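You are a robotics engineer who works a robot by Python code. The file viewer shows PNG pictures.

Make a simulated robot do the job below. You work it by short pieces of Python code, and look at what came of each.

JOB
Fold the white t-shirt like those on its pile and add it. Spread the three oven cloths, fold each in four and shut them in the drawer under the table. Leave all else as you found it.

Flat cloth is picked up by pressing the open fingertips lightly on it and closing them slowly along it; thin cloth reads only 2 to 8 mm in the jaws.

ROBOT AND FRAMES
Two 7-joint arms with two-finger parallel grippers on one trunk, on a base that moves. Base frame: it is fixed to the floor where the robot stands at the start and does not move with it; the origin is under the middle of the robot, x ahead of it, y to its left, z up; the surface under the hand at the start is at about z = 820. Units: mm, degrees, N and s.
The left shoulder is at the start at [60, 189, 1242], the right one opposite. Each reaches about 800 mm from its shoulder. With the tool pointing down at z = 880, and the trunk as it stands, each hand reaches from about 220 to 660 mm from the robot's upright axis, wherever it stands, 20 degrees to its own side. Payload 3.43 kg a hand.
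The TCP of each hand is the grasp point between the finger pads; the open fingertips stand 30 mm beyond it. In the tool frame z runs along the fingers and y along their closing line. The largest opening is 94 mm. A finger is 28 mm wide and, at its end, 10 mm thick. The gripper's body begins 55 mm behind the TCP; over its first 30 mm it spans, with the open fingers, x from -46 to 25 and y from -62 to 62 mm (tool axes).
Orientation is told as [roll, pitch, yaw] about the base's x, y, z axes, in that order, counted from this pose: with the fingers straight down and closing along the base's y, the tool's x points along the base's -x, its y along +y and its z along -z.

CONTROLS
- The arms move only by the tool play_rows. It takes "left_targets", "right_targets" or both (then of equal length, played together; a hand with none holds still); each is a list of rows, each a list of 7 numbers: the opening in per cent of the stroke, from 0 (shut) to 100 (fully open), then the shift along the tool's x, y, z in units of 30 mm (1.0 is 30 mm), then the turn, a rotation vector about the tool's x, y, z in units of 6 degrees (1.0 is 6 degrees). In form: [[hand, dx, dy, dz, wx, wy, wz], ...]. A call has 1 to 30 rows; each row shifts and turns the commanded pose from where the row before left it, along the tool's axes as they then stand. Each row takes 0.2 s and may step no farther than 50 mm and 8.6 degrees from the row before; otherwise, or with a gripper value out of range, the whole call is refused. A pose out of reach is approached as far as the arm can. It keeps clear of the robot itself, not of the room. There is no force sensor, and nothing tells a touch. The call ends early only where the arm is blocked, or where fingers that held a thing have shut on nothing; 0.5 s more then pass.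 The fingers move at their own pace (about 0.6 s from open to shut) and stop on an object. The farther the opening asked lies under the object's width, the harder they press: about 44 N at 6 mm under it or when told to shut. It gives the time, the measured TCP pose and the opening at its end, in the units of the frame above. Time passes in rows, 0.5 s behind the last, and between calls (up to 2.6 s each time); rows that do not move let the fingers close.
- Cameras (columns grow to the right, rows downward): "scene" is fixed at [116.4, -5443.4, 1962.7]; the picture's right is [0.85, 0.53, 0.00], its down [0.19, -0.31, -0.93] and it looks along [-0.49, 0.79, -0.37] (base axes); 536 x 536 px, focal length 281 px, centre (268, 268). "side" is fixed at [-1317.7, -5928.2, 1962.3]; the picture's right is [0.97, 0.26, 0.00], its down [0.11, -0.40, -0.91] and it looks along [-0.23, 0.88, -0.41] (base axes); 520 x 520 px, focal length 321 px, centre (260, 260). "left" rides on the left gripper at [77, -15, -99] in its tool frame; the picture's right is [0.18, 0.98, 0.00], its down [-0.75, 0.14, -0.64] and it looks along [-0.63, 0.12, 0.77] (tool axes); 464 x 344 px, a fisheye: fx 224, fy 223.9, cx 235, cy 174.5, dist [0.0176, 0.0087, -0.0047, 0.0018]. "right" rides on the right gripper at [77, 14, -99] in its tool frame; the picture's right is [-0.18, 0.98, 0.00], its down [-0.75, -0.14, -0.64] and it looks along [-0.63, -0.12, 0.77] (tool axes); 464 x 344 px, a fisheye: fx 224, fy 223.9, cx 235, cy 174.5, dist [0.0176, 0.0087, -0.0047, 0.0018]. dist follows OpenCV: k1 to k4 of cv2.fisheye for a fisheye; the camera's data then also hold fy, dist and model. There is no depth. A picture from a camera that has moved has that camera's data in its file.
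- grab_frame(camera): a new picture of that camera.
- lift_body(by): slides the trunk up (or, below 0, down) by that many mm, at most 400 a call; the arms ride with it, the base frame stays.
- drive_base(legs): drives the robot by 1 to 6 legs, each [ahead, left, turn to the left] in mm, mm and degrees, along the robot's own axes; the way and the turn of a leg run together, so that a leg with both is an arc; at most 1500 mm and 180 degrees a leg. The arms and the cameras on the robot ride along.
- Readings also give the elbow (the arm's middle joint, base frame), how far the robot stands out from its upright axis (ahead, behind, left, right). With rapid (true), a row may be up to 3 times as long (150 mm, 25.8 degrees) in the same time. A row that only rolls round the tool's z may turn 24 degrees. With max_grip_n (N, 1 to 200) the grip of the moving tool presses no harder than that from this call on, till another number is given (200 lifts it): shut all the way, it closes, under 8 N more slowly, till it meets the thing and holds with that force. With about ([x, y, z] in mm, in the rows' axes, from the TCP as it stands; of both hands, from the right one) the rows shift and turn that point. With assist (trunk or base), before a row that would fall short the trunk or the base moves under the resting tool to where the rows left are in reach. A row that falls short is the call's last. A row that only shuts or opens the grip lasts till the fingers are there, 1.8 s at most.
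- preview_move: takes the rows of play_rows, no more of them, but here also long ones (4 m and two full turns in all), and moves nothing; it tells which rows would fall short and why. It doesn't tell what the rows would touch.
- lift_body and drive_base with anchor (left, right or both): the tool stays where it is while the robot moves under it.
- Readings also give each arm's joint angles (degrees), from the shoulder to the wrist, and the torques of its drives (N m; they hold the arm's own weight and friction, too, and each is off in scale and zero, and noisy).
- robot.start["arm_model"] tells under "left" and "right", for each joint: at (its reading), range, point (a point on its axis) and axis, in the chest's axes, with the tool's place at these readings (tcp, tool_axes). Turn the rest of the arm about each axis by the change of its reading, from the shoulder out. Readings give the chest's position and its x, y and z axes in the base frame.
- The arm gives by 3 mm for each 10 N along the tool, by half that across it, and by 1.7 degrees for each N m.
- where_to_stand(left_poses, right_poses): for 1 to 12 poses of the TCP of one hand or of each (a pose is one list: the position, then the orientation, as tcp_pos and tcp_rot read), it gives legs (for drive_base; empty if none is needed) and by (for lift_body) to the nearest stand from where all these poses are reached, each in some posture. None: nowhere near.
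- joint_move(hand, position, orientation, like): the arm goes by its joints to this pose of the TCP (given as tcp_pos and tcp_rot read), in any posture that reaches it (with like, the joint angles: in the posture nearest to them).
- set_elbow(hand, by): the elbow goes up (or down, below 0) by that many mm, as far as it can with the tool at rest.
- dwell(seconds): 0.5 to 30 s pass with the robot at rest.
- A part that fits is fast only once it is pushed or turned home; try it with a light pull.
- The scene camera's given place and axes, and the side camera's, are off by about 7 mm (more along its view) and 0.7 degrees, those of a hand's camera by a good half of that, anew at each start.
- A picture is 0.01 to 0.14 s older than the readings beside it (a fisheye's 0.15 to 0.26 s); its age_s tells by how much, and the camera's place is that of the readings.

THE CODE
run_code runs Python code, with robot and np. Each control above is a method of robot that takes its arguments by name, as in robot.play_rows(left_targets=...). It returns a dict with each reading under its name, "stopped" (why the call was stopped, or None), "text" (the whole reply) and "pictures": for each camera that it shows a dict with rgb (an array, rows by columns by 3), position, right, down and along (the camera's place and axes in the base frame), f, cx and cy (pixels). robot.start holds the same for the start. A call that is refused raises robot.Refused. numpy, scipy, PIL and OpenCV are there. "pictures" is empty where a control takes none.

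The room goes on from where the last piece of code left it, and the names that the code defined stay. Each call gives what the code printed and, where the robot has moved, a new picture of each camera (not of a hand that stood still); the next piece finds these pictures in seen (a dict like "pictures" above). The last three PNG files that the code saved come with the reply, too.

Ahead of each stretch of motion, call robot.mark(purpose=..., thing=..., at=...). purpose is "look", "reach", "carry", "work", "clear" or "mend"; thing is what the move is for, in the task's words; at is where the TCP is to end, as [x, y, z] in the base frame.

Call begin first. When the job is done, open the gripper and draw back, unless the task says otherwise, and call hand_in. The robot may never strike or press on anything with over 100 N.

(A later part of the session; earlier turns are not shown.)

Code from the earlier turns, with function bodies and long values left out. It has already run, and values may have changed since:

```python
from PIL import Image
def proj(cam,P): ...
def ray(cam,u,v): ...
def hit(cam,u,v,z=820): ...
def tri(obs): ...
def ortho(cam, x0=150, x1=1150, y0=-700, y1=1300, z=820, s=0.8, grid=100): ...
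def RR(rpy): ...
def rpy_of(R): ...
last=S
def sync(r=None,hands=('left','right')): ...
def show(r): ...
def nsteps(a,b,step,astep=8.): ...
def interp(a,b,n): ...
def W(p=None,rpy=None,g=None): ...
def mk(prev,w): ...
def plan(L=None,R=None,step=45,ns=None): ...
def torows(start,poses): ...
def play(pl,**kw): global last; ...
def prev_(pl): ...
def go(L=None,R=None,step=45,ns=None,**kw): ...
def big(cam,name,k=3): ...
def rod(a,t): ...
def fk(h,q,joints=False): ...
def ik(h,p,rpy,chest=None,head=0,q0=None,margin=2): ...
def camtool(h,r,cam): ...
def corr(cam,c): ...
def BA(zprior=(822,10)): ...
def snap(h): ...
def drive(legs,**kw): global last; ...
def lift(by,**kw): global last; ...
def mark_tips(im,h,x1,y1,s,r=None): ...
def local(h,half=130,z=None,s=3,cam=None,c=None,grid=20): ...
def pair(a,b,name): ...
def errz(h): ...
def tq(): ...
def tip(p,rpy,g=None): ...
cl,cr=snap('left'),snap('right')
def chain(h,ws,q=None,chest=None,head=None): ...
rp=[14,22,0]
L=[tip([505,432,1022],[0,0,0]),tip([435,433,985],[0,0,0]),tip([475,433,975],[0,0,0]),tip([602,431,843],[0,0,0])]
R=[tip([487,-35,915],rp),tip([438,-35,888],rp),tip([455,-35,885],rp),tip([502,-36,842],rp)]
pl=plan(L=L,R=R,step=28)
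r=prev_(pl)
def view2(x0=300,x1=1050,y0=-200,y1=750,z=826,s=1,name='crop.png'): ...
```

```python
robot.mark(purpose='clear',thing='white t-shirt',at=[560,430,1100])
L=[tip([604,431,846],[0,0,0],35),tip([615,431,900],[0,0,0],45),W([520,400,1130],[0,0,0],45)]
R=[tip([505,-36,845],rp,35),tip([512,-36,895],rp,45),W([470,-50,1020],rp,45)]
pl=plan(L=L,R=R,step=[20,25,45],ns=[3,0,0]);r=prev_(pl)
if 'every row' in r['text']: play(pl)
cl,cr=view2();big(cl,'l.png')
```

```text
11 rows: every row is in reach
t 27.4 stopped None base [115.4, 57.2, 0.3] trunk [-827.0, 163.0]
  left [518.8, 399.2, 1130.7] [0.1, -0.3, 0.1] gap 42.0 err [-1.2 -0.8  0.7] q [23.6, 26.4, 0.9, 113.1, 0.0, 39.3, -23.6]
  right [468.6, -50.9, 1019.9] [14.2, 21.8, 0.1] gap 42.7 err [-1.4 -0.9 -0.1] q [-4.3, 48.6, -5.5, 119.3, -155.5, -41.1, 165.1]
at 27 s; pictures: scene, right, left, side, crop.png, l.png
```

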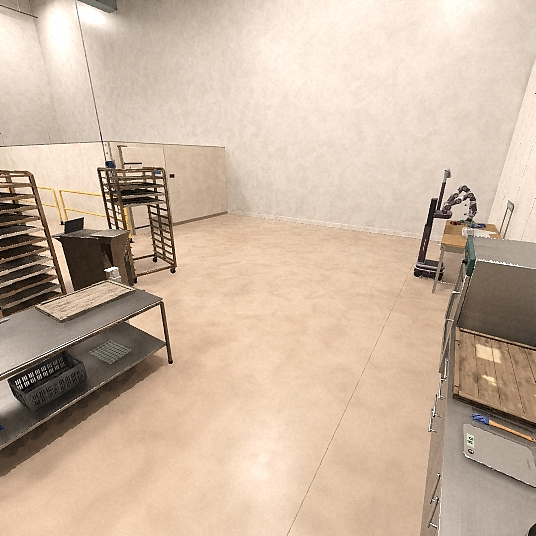

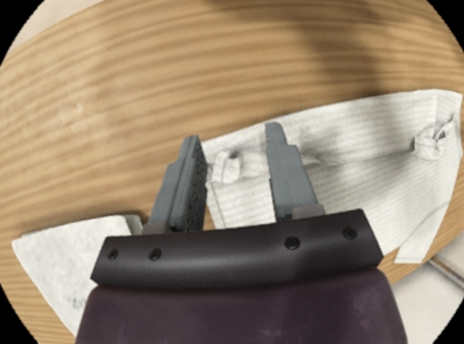

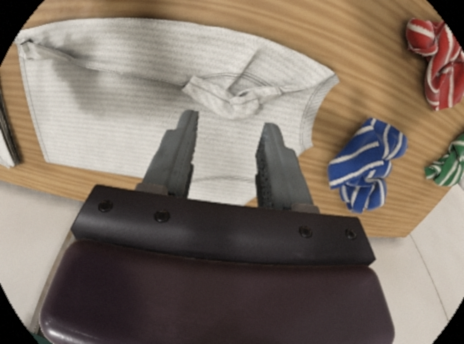

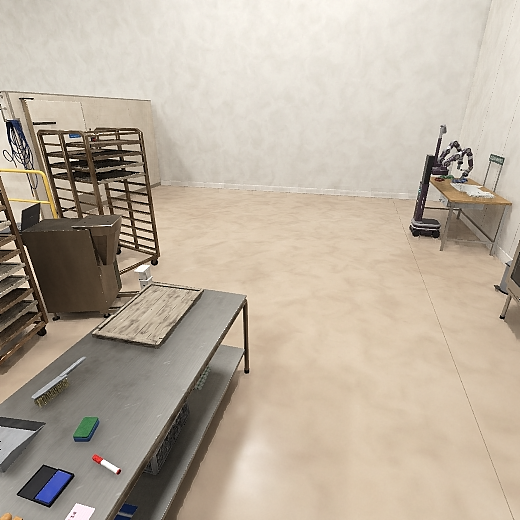

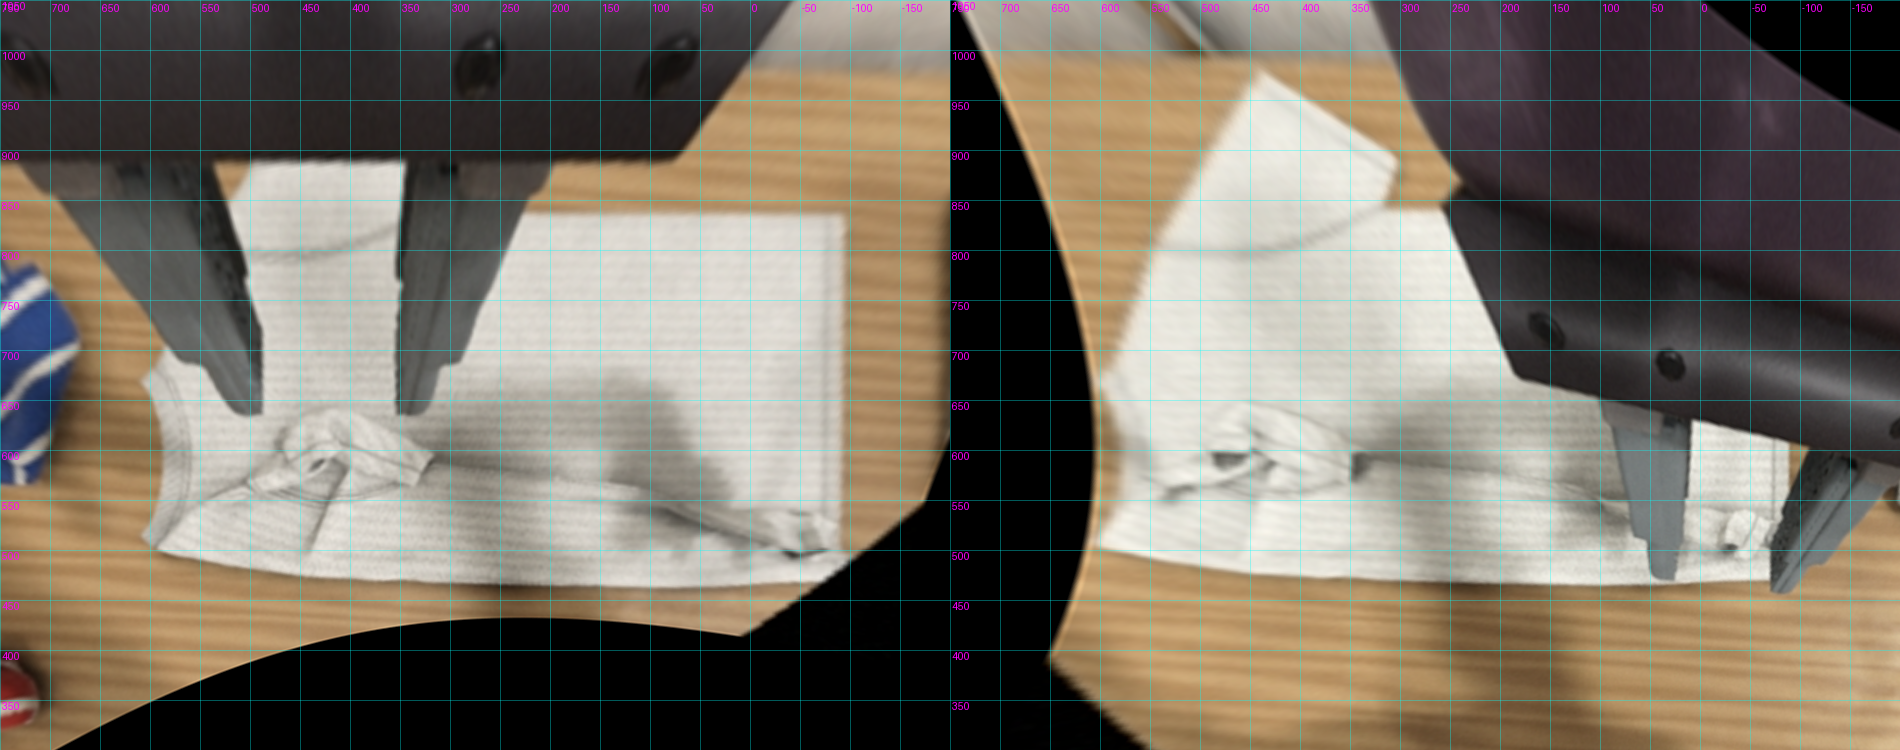

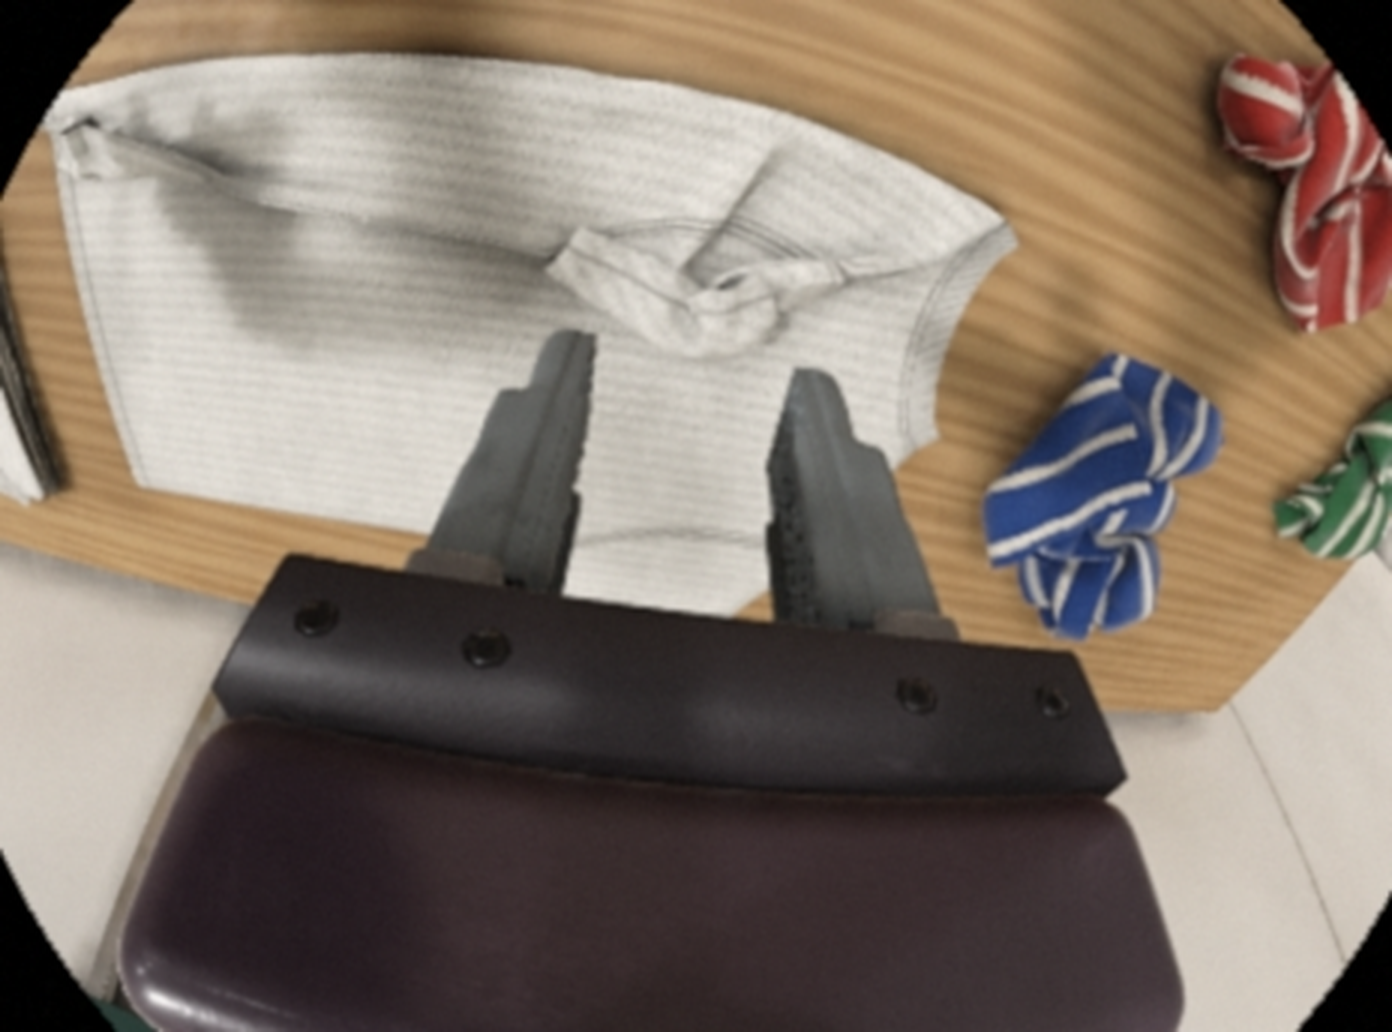

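```python
def jmove(h,p,rpy,like=None):
    global last
    kw={} if like is None else {'like':[float(x) for x in like]}
    r=robot.joint_move(hand=h,position=[float(x) for x in p],orientation=[float(x) for x in rpy],**kw);last=r;sync(r,(h,));show(r);return r
B1={'left':cl,'right':cr}
robot.mark(purpose='mend',thing='white t-shirt, bunched hem corner and sleeve',at=[520,-50,960])
e,q=ik('right',[515,-50,965],[0,0,0],q0=np.array([-13,55,0,110,0,15,13]));print(e,q)
jmove('right',[515,-50,965],[0,0,0],q)
go(L=[W([585,432,940],[0,0,0],45)])
B2={h:snap(h) for h in('left','right')}
pair(local('left',130,830,3,cam=B2['left']),local('right',130,830,3,cam=B2['right']),'crop.png')
def zoom(cam,box,k): return Image.fromarray(cam['rgb']).crop(box).resize(((box[2]-box[0])*k,(box[3]-box[1])*k),Image.LANCZOS)
pair(zoom(B2['left'],(90,0,390,200),3),zoom(B2['right'],(90,0,390,200),3),'l.png')
```

```text
0.0 [-13.  50.   2. 118.  -0.  11.  14.]
t 30.4 stopped None base [115.4, 57.2, 0.3] trunk [-827.0, 163.0]
  left [519.4, 400.1, 1129.8] [0.0, -0.1, 0.1] gap 42.0 err [-0.6  0.1 -0.2] q [23.7, 30.1, -6.6, 117.0, 0.0, 39.3, -23.6]
  right [516.1, -49.5, 965.0] [0.1, -0.2, -0.2] gap 42.7 err [0. 0. 0.] q [-12.9, 49.0, 1.9, 118.9, 0.7, 9.8, 12.4]
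t 32.0 stopped None base [115.4, 57.2, 0.3] trunk [-818.0, 172.0]
  left [584.0, 431.3, 940.7] [0.0, 0.0, 0.1] gap 42.0 err [-1.  -0.7  0.7] q [24.1, 60.3, 0.1, 92.9, 0.1, 26.7, -24.1]
  right [515.2, -50.2, 965.0] [0.2, -0.2, -0.2] gap 42.7 err [-0.9 -0.7  0. ] q [-12.9, 48.8, -0.6, 120.8, 0.6, 10.5, 12.5]
at 32 s; pictures: scene, right, left, side, crop.png, l.png
```

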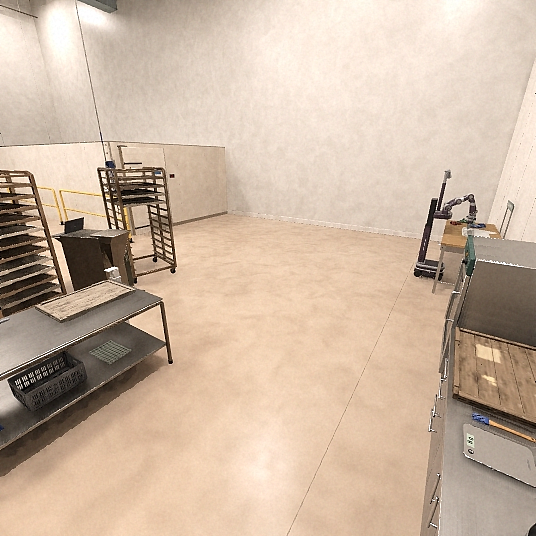

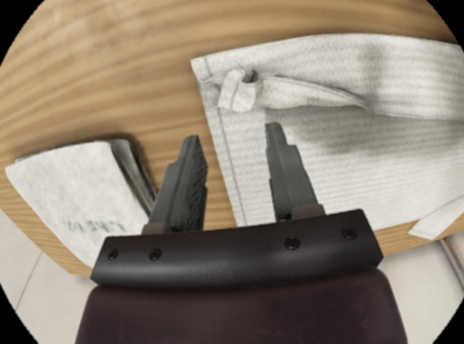

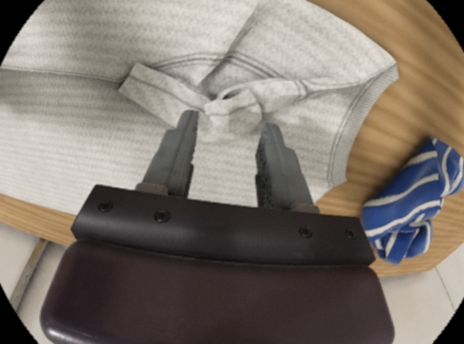

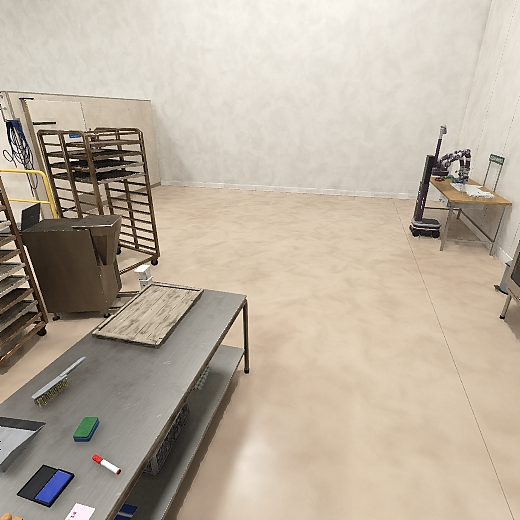

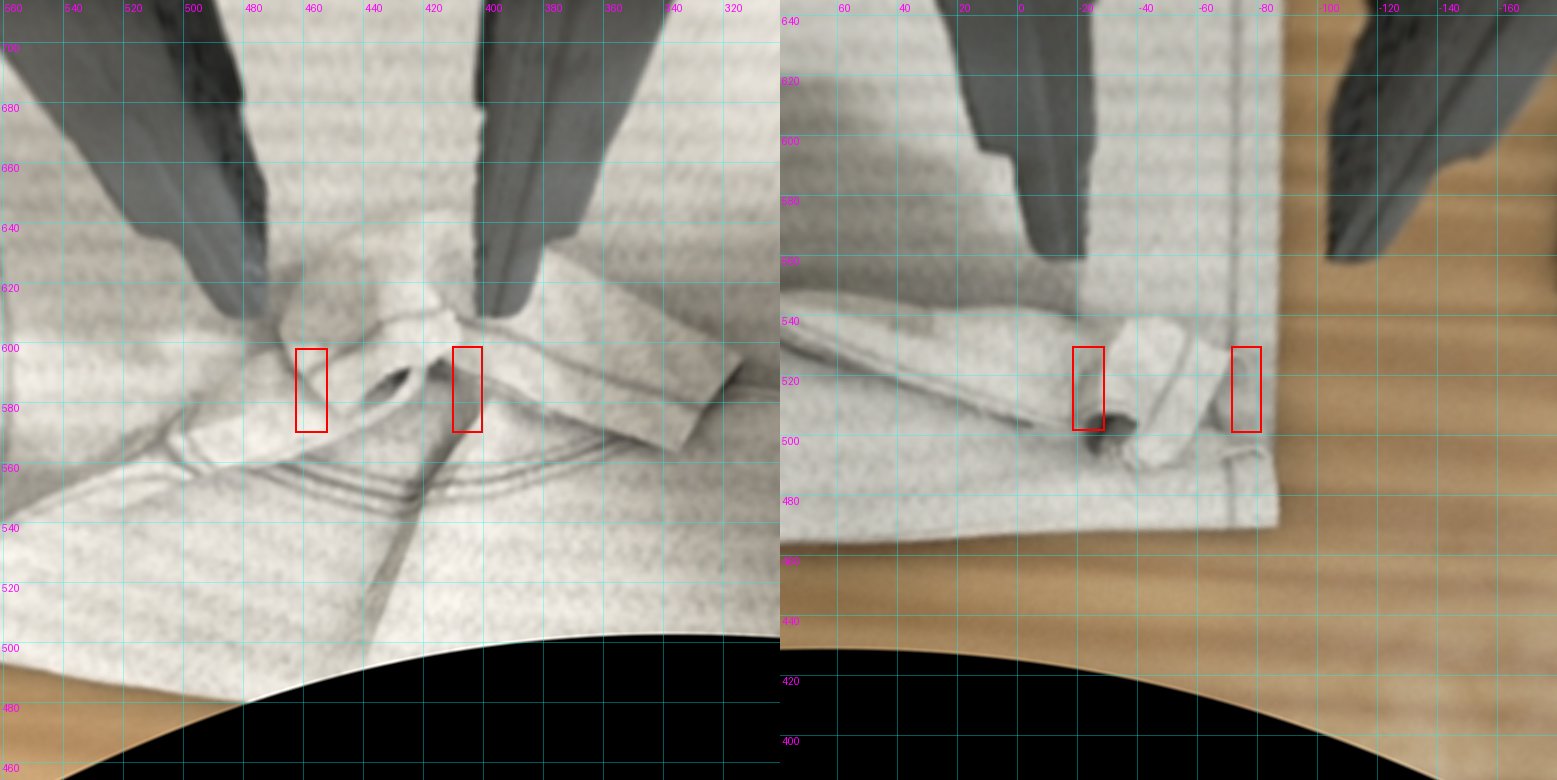

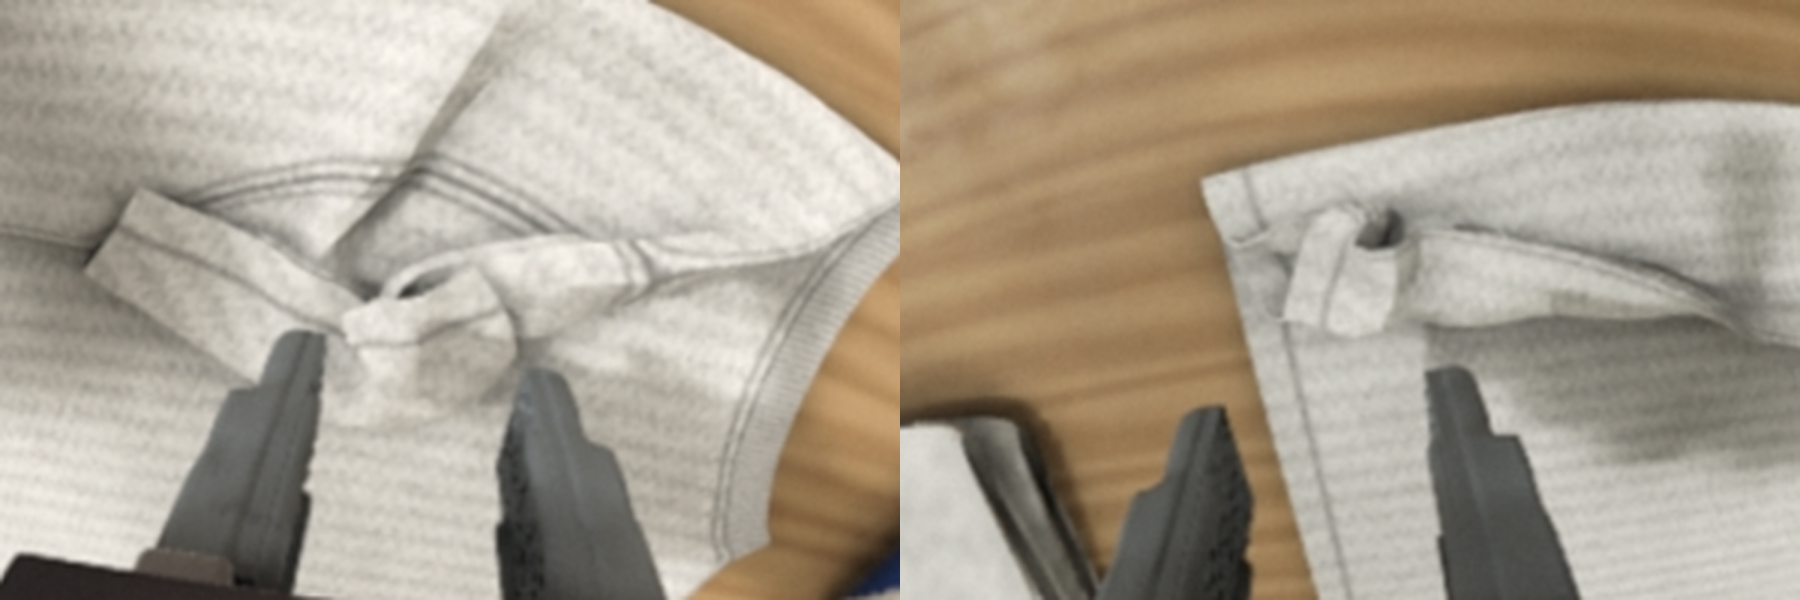

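```python
go(L=[W([545,438,900],g=30),W([540,438,859])],R=[W([487,-45,900],g=25),W([482,-45,859])],step=[35,20])
go(L=[W([660,440,859]),W([672,440,885])],R=[W([562,-45,859]),W([570,-45,885])],step=[15,15])
go(L=[W([650,435,950],g=45)],R=[W([560,-48,950],g=45)])
B3={h:snap(h) for h in('left','right')}
pair(local('left',130,828,3,cam=B3['left']),local('right',130,828,3,cam=B3['right']),'crop.png')
pair(zoom(B3['left'],(90,0,390,200),3),zoom(B3['right'],(90,0,390,200),3),'l.png')
```

```text
t 33.7 stopped None base [115.4, 57.2, 0.3] trunk [-818.0, 172.0]
  left [539.2, 438.0, 858.6] [-0.2, 0.1, 0.0] gap 28.1 err [-0.8  0.  -0.4] q [27.5, 67.6, 5.6, 92.4, 0.4, 14.4, -27.8]
  right [480.9, -45.8, 860.1] [0.1, -0.1, -0.2] gap 23.6 err [-1.1 -0.8  1.1] q [-15.0, 63.2, 7.1, 114.5, -1.4, -5.1, 16.6]
t 36.8 stopped None base [115.4, 57.2, 0.3] trunk [-818.0, 172.0]
  left [670.2, 439.2, 884.8] [-0.2, 0.2, 0.0] gap 28.1 err [-1.8 -0.8 -0.2] q [21.1, 82.8, -5.9, 60.5, 0.2, 42.6, -21.2]
  right [568.7, -46.1, 885.2] [0.0, 0.0, -0.2] gap 23.6 err [-1.3 -1.1  0.2] q [-11.8, 65.3, 0.2, 101.1, 0.1, 13.3, 11.9]
t 38.5 stopped None base [115.4, 57.2, 0.3] trunk [-818.0, 172.0]
  left [648.3, 434.4, 950.8] [-0.2, 0.2, 0.0] gap 42.0 err [-1.7 -0.6  0.8] q [21.5, 68.0, -3.4, 75.2, 0.2, 40.3, -21.6]
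  right [558.3, -48.4, 949.8] [-0.1, 0.1, -0.2] gap 42.7 err [-1.7 -0.4 -0.2] q [-11.8, 53.9, -0.1, 109.2, -0.1, 16.9, 12.0]
at 38 s; pictures: scene, right, left, side, crop.png, l.png
```

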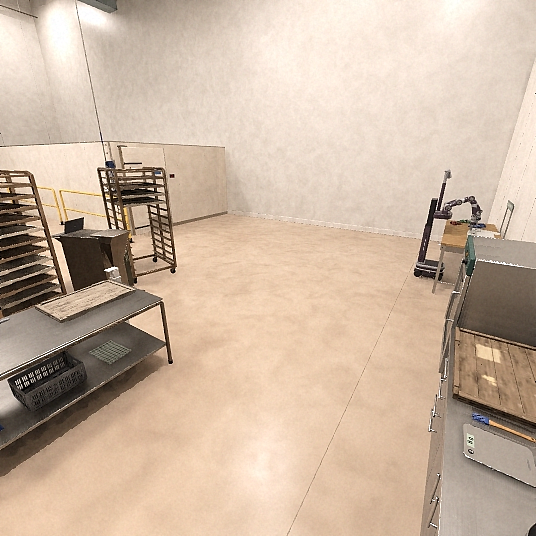

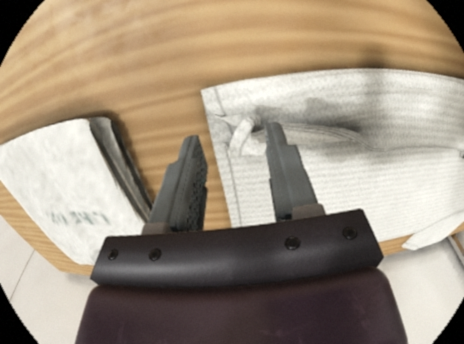

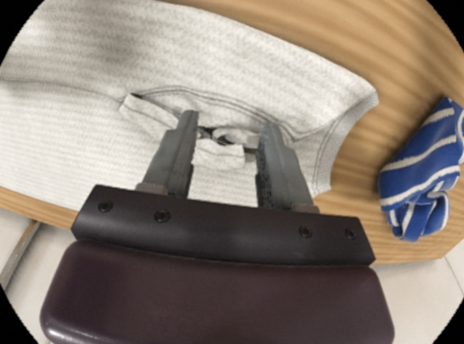

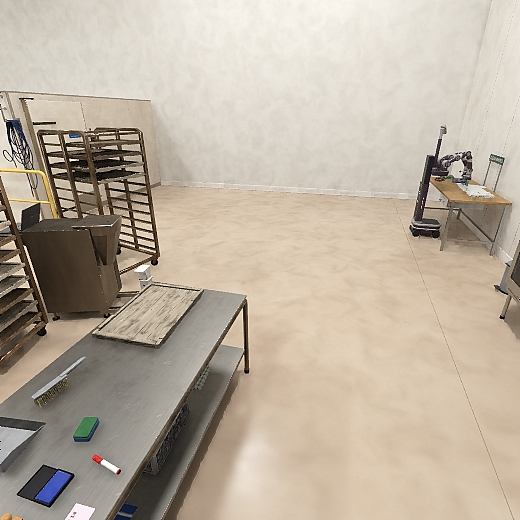

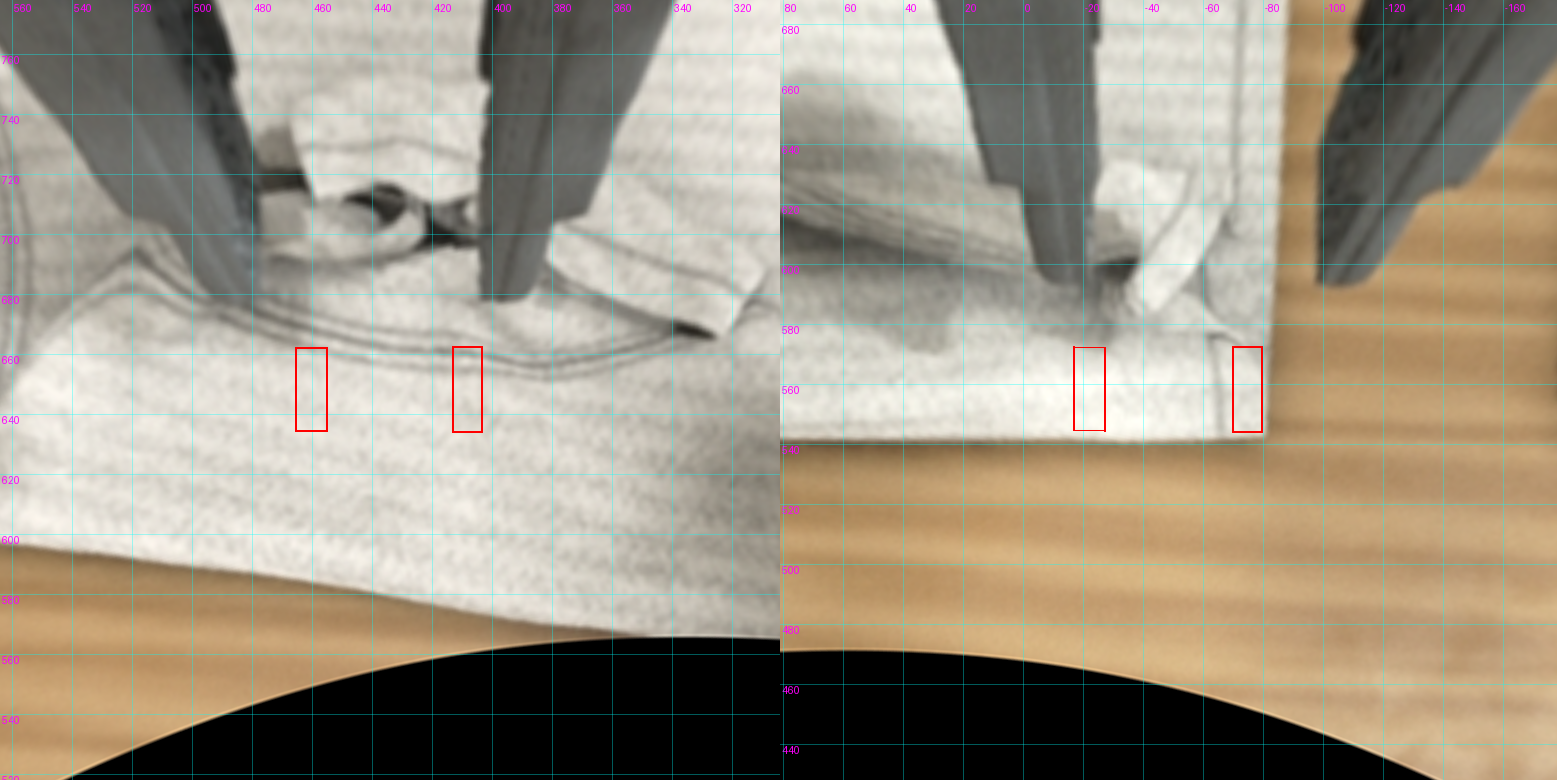

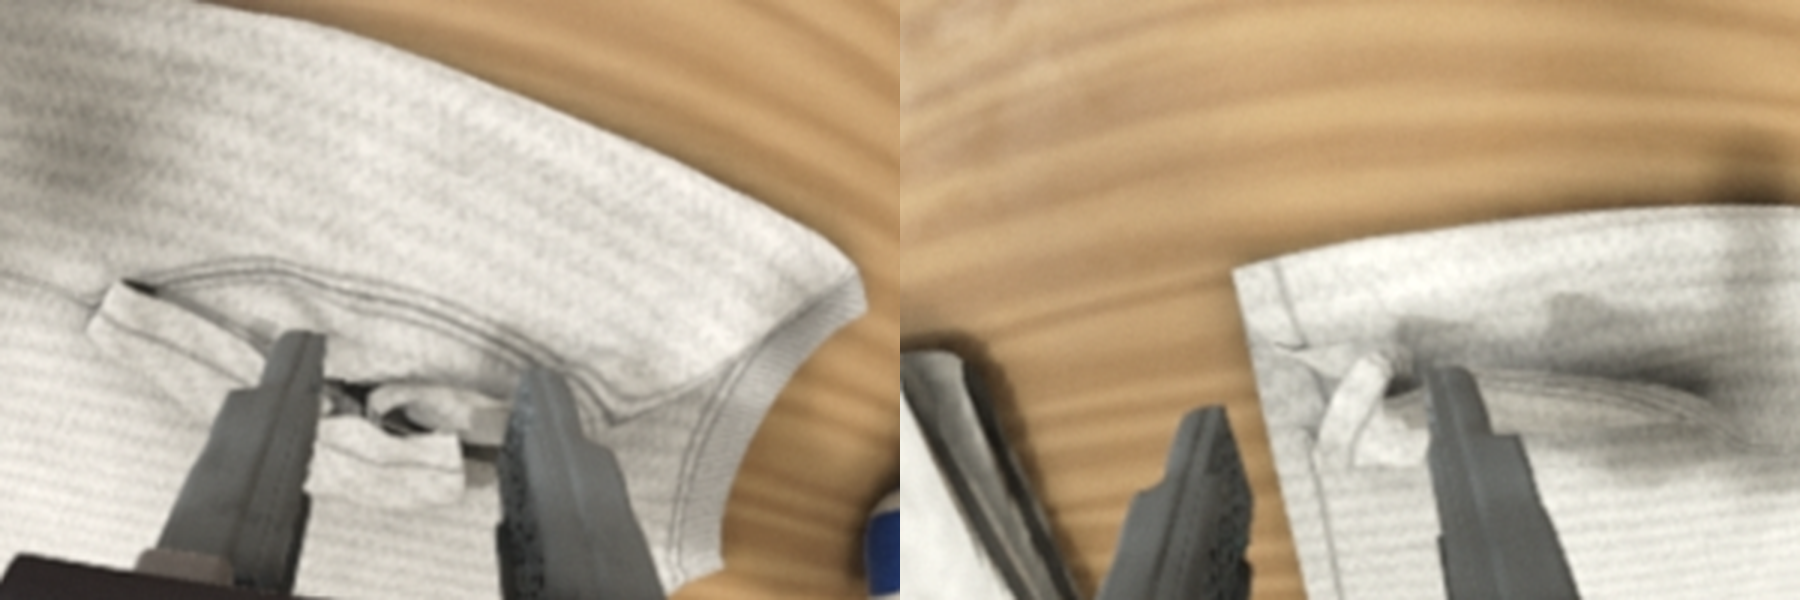

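```python
robot.mark(purpose='look',thing='white t-shirt',at=[560,330,1160])
pl=plan(L=[W([545,330,1165],[0,-8,0],45)],R=[W([540,-60,1080],[0,0,0],45)]);r=prev_(pl)
if 'every row' in r['text']: play(pl)
cl,cr=view2(350,1150);big(cl,'l.png')
```

```text
6 rows: every row is in reach
t 40.7 stopped None base [115.4, 57.2, 0.3] trunk [-818.0, 172.0]
  left [542.0, 328.7, 1166.0] [-0.1, -7.9, -0.1] gap 42.0 err [-3.  -1.3  1. ] q [13.3, 18.6, -1.0, 117.7, 3.1, 37.1, -15.7]
  right [537.8, -61.6, 1080.8] [-0.3, 0.3, 0.3] gap 42.7 err [-2.2 -1.6  0.8] q [-10.6, 33.7, -4.0, 118.5, -0.4, 32.1, 10.7]
at 41 s; pictures: scene, right, left, side, crop.png, l.png
```

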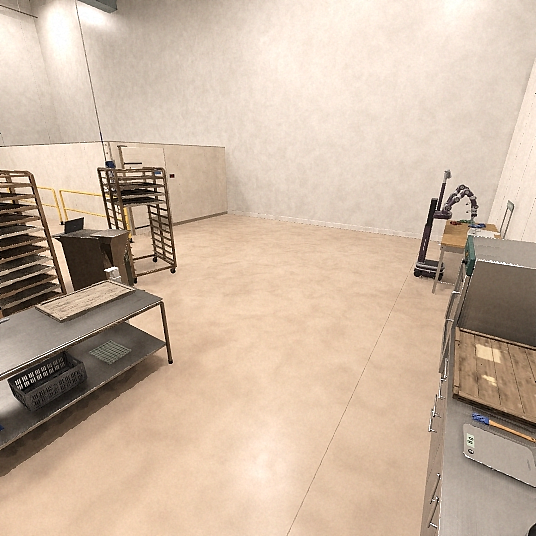

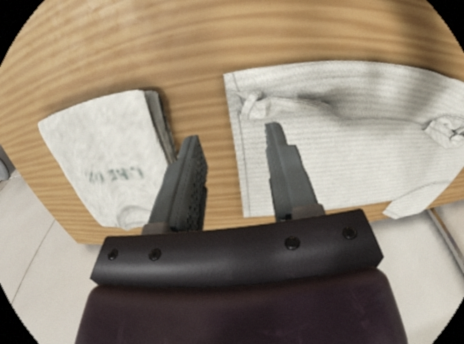

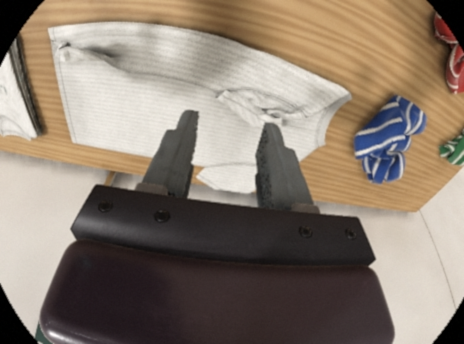

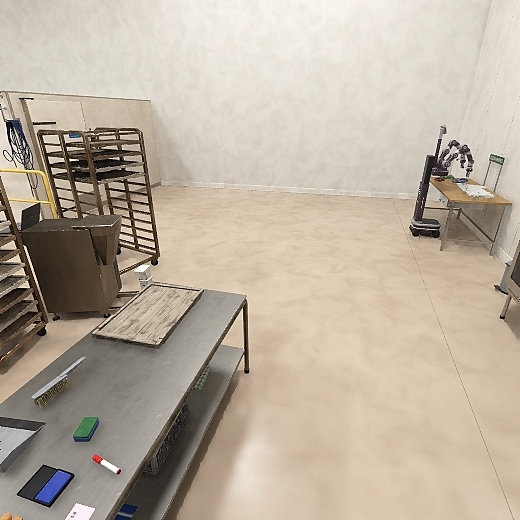

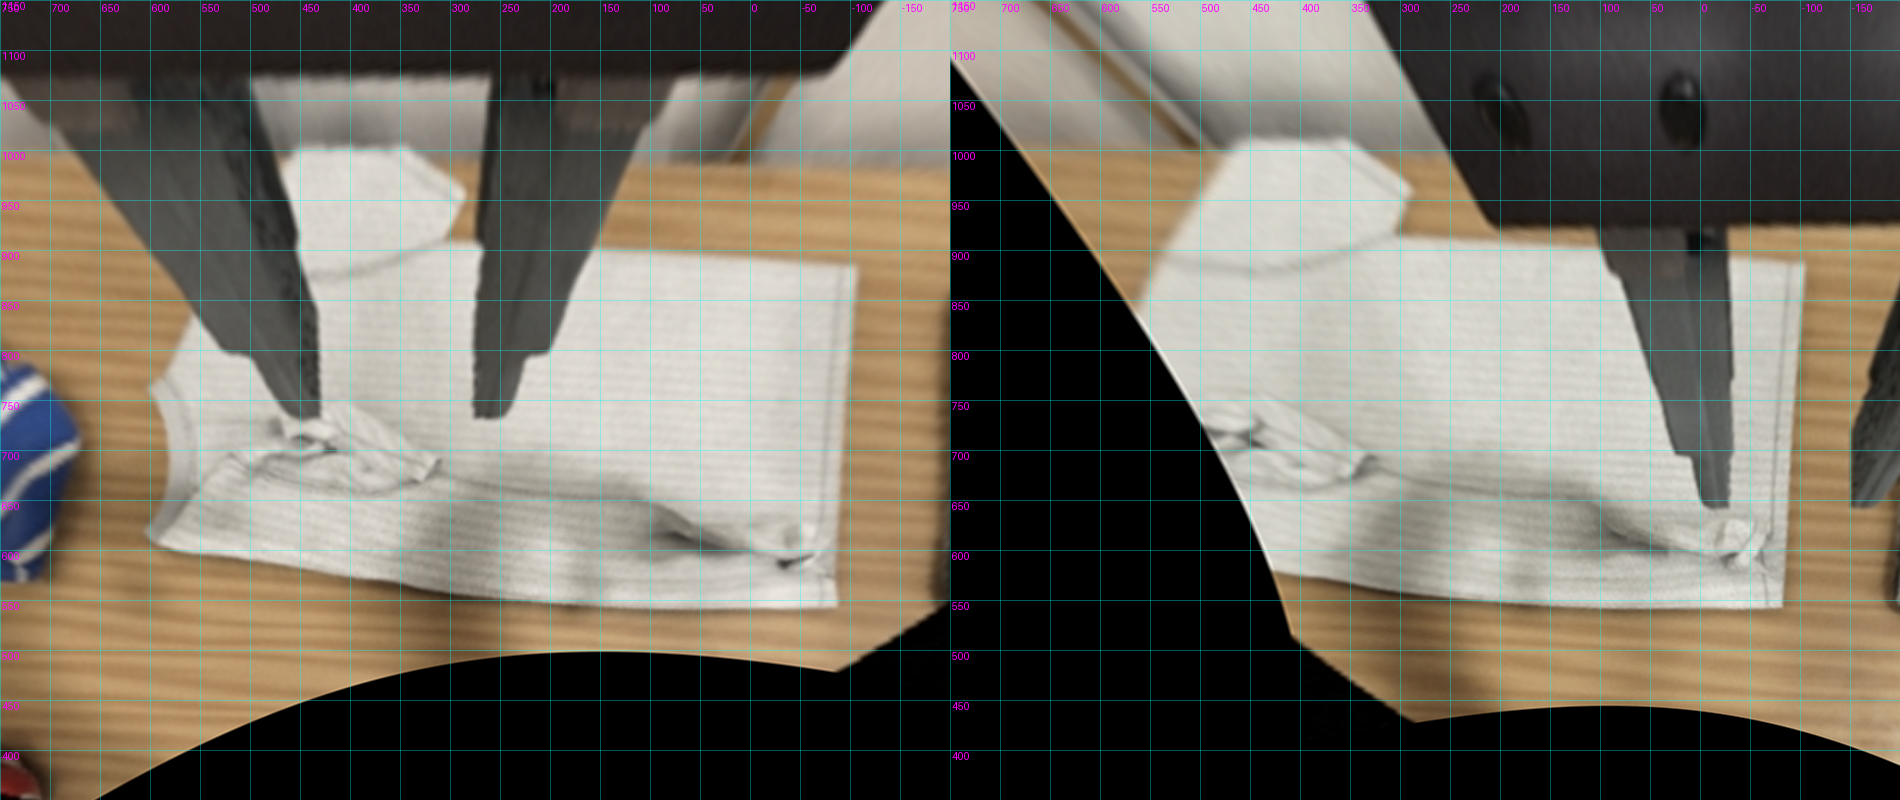

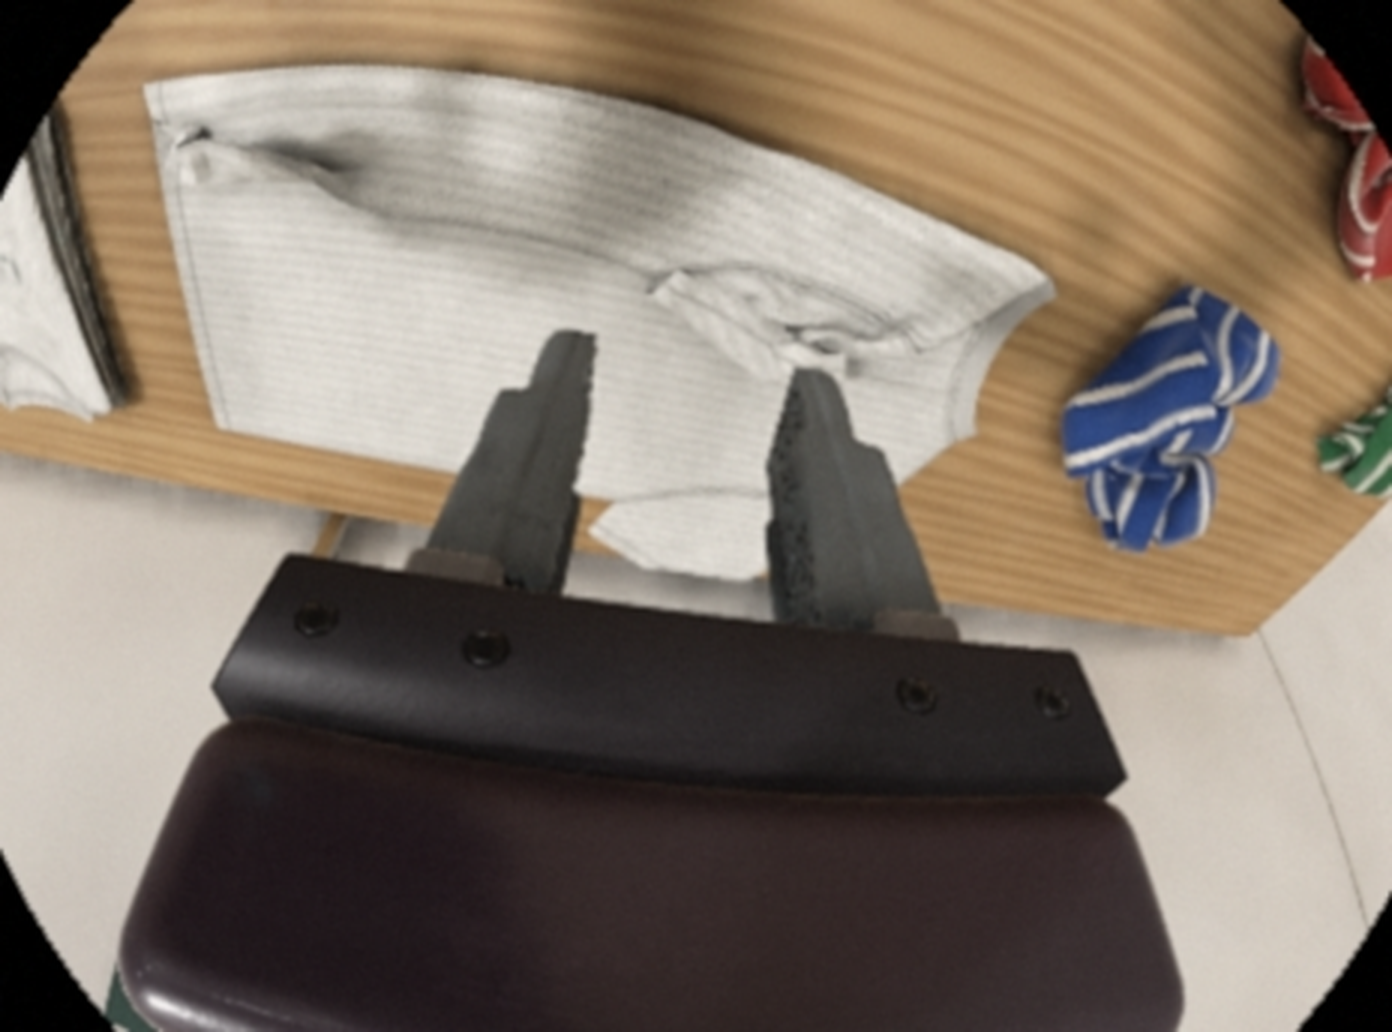

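```python
robot.mark(purpose='mend',thing='white t-shirt, near flap',at=[715,450,910])
drive([[85,25,0]])
pl=plan(L=[W([712,452,915],[0,0,-90],35)],R=[W([592,-42,915],[0,0,90],35)]);r=prev_(pl)
if 'every row' in r['text']: play(pl)
B4={h:snap(h) for h in('left','right')}
pair(local('left',100,835,4,cam=B4['left']),local('right',100,835,4,cam=B4['right']),'crop.png')
pair(zoom(B4['left'],(130,20,340,200),4),zoom(B4['right'],(130,20,340,200),4),'l.png')
```

```text
t 42.4 stopped None base [199.5, 84.3, -0.1] trunk [-818.0, 172.0]
  left [628.1, 353.5, 1165.5] [-0.1, -7.9, -0.2] gap 42.0 err [0. 0. 0.] q [13.3, 18.4, -1.0, 117.9, 3.1, 37.1, -15.8]
  right [623.2, -36.3, 1080.9] [-0.3, 0.3, 0.2] gap 42.7 err [0. 0. 0.] q [-10.7, 33.5, -4.0, 118.7, -0.4, 32.0, 10.8]
12 rows: every row is in reach
t 46.1 stopped None base [199.3, 84.2, -0.1] trunk [-818.0, 172.0]
  left [714.4, 452.3, 914.6] [-0.2, 0.1, -89.9] gap 33.0 err [ 2.4  0.3 -0.4] q [21.5, 66.9, 3.6, 76.1, -0.2, 33.4, -111.2]
  right [594.3, -41.7, 914.6] [0.1, 0.2, 89.9] gap 33.7 err [ 2.3  0.3 -0.4] q [-10.7, 52.4, 9.1, 114.0, -2.0, 4.5, -77.3]
at 46 s; pictures: scene, right, left, side, crop.png, l.png
```

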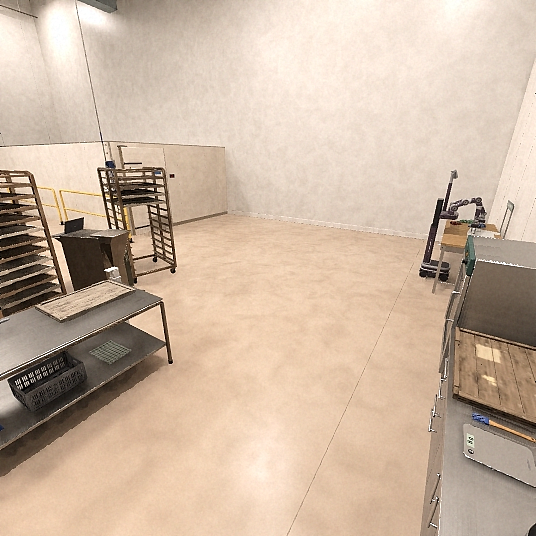

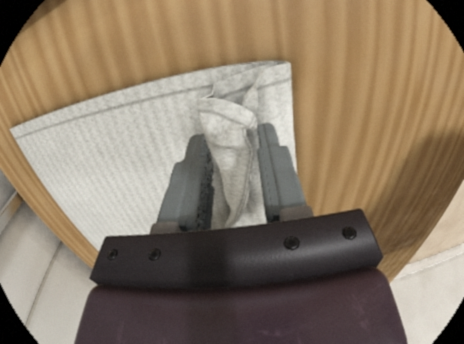

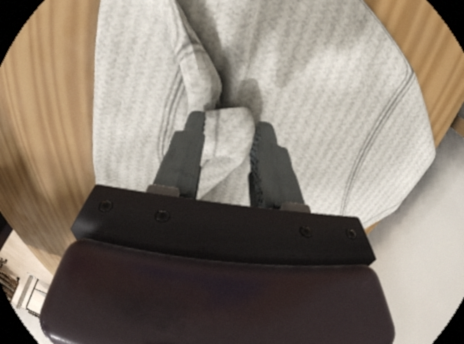

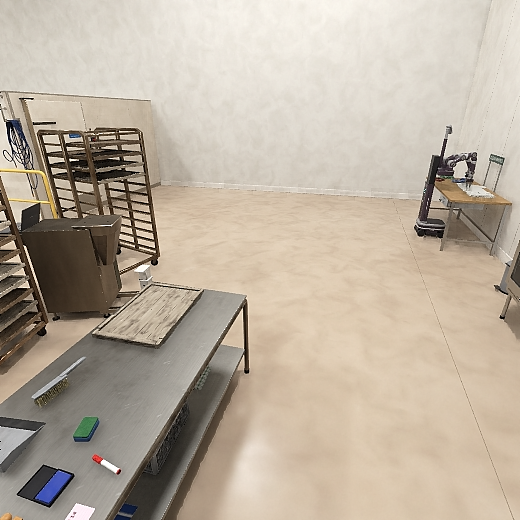

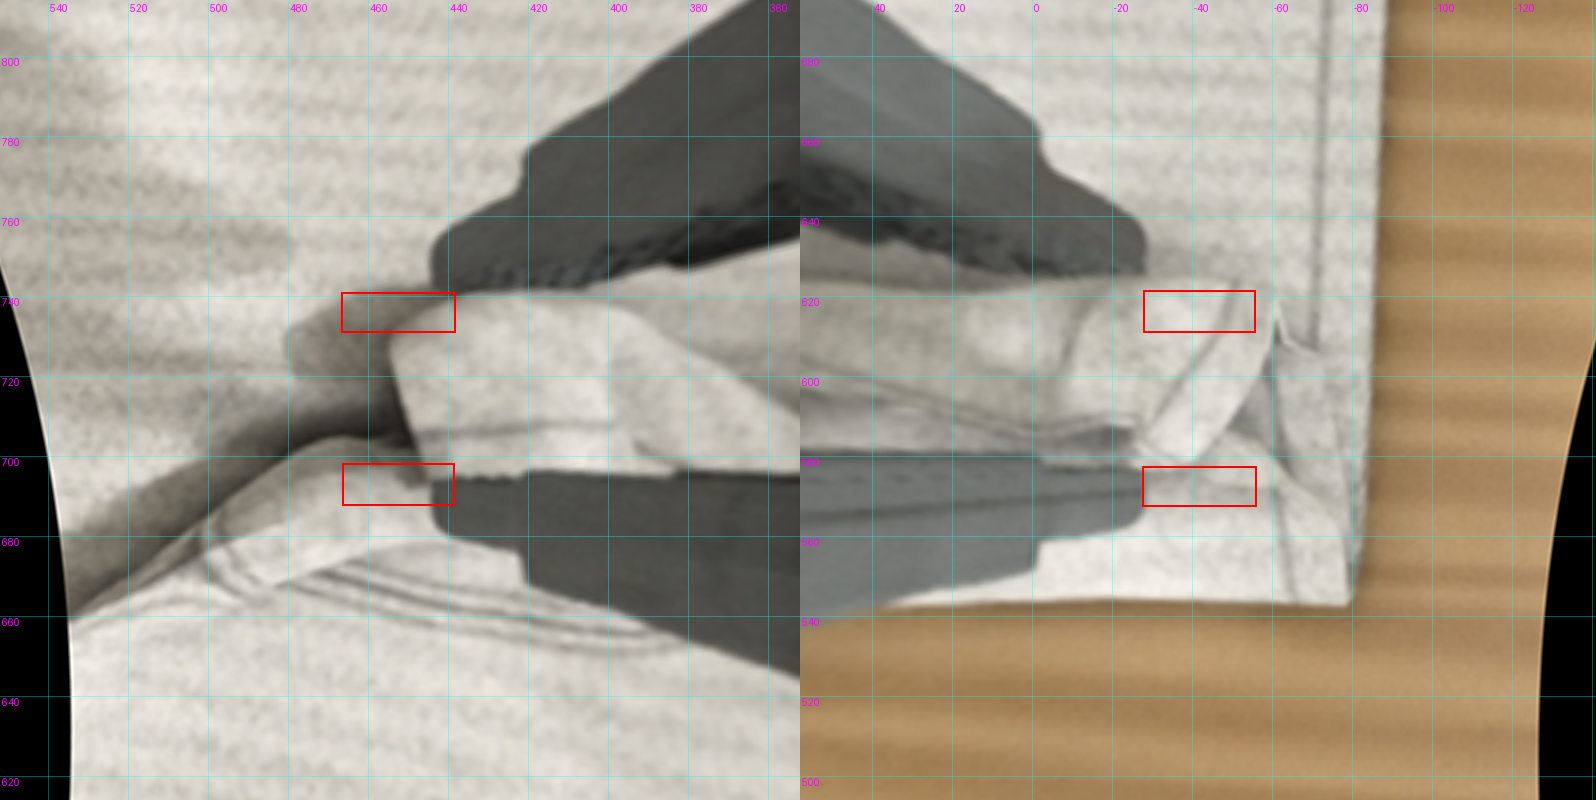

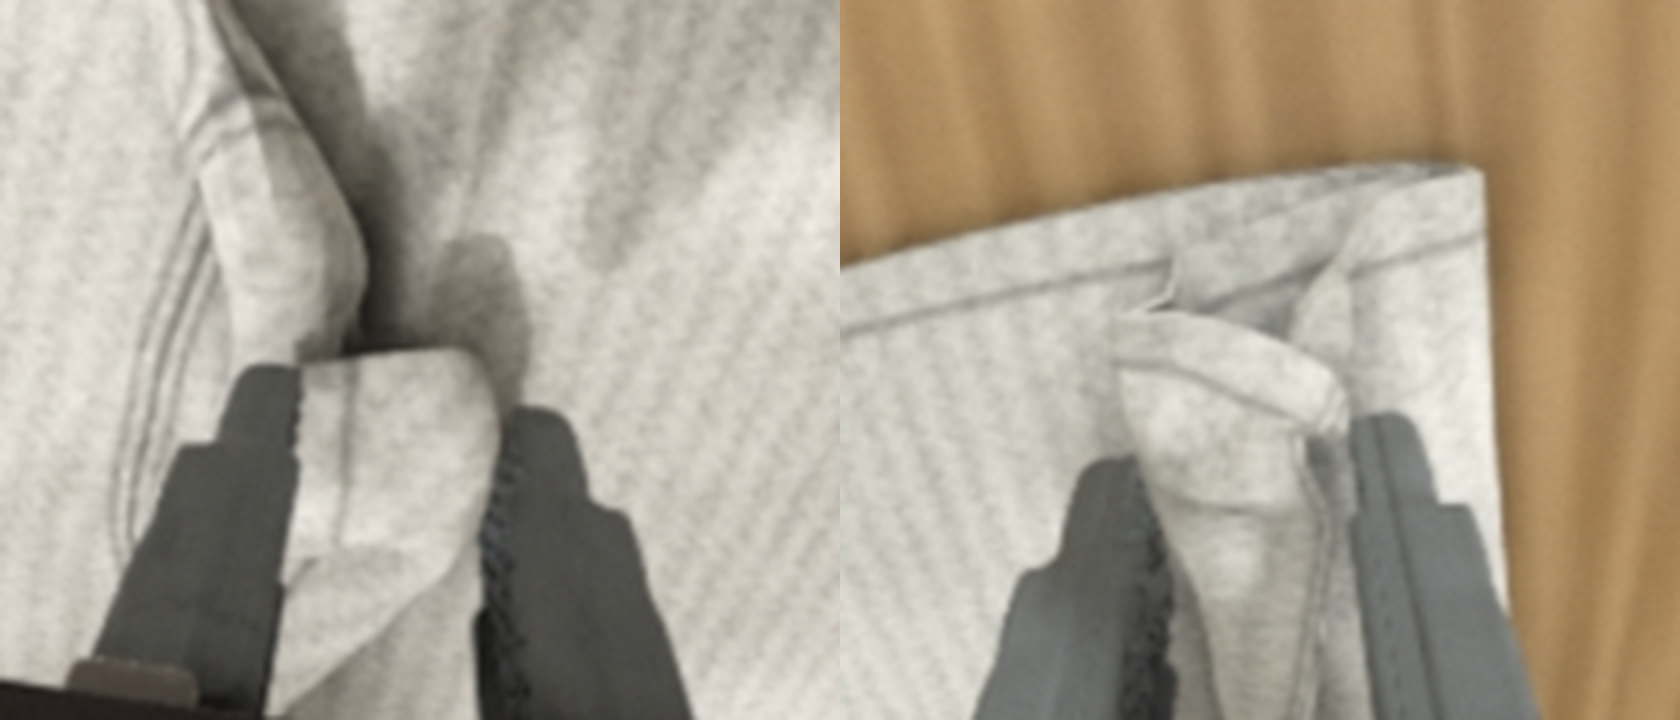

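```python
go(L=[W([713,441,900],g=58),W([713,441,875])],R=[W([593,-42,898],g=58),W([593,-42,872])],step=[8,15])
go(L=[W(g=0)],R=[W(g=0)],ns=[6])
go(L=[W([690,441,950])],R=[W([580,-42,920])],step=20)
B5={h:snap(h) for h in('left','right')}
pair(zoom(B5['left'],(80,0,390,220),3),zoom(B5['right'],(80,0,390,220),3),'l.png')
```

```text
t 47.6 stopped None base [199.3, 84.2, -0.1] trunk [-818.0, 172.0]
  left [714.7, 441.2, 874.9] [-0.3, 0.0, -89.9] gap 55.0 err [ 1.7  0.2 -0.1] q [20.3, 72.4, 4.5, 72.2, -0.1, 31.0, -110.0]
  right [594.4, -42.0, 871.8] [-0.2, 0.0, 89.8] gap 54.7 err [ 1.4  0.  -0.2] q [-10.5, 59.4, 10.7, 108.9, -0.7, 0.7, -78.7]
t 54.8 stopped None base [199.3, 84.2, -0.1] trunk [-818.0, 172.0]
  left [715.3, 442.1, 874.5] [-0.2, -0.1, -89.9] gap 6.0 err [ 2.3  1.1 -0.5] q [20.4, 72.5, 4.5, 72.1, 0.0, 31.1, -110.2]
  right [595.2, -41.8, 872.1] [0.2, 0.1, 89.8] gap 3.9 err [2.2 0.2 0.1] q [-10.5, 59.5, 10.6, 108.6, -1.5, 1.4, -77.9]
t 56.2 stopped None base [199.3, 84.2, -0.1] trunk [-818.0, 172.0]
  left [691.3, 441.1, 949.6] [0.1, 0.0, -89.9] gap 6.0 err [ 1.3  0.1 -0.4] q [21.3, 57.2, 6.6, 85.4, 0.0, 30.6, -111.1]
  right [581.5, -42.0, 919.8] [0.2, 0.1, 89.8] gap 3.9 err [ 1.5  0.  -0.2] q [-10.9, 50.2, 10.7, 116.2, -1.1, 3.0, -77.9]
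at 57 s; pictures: scene, right, left, side, l.png
```

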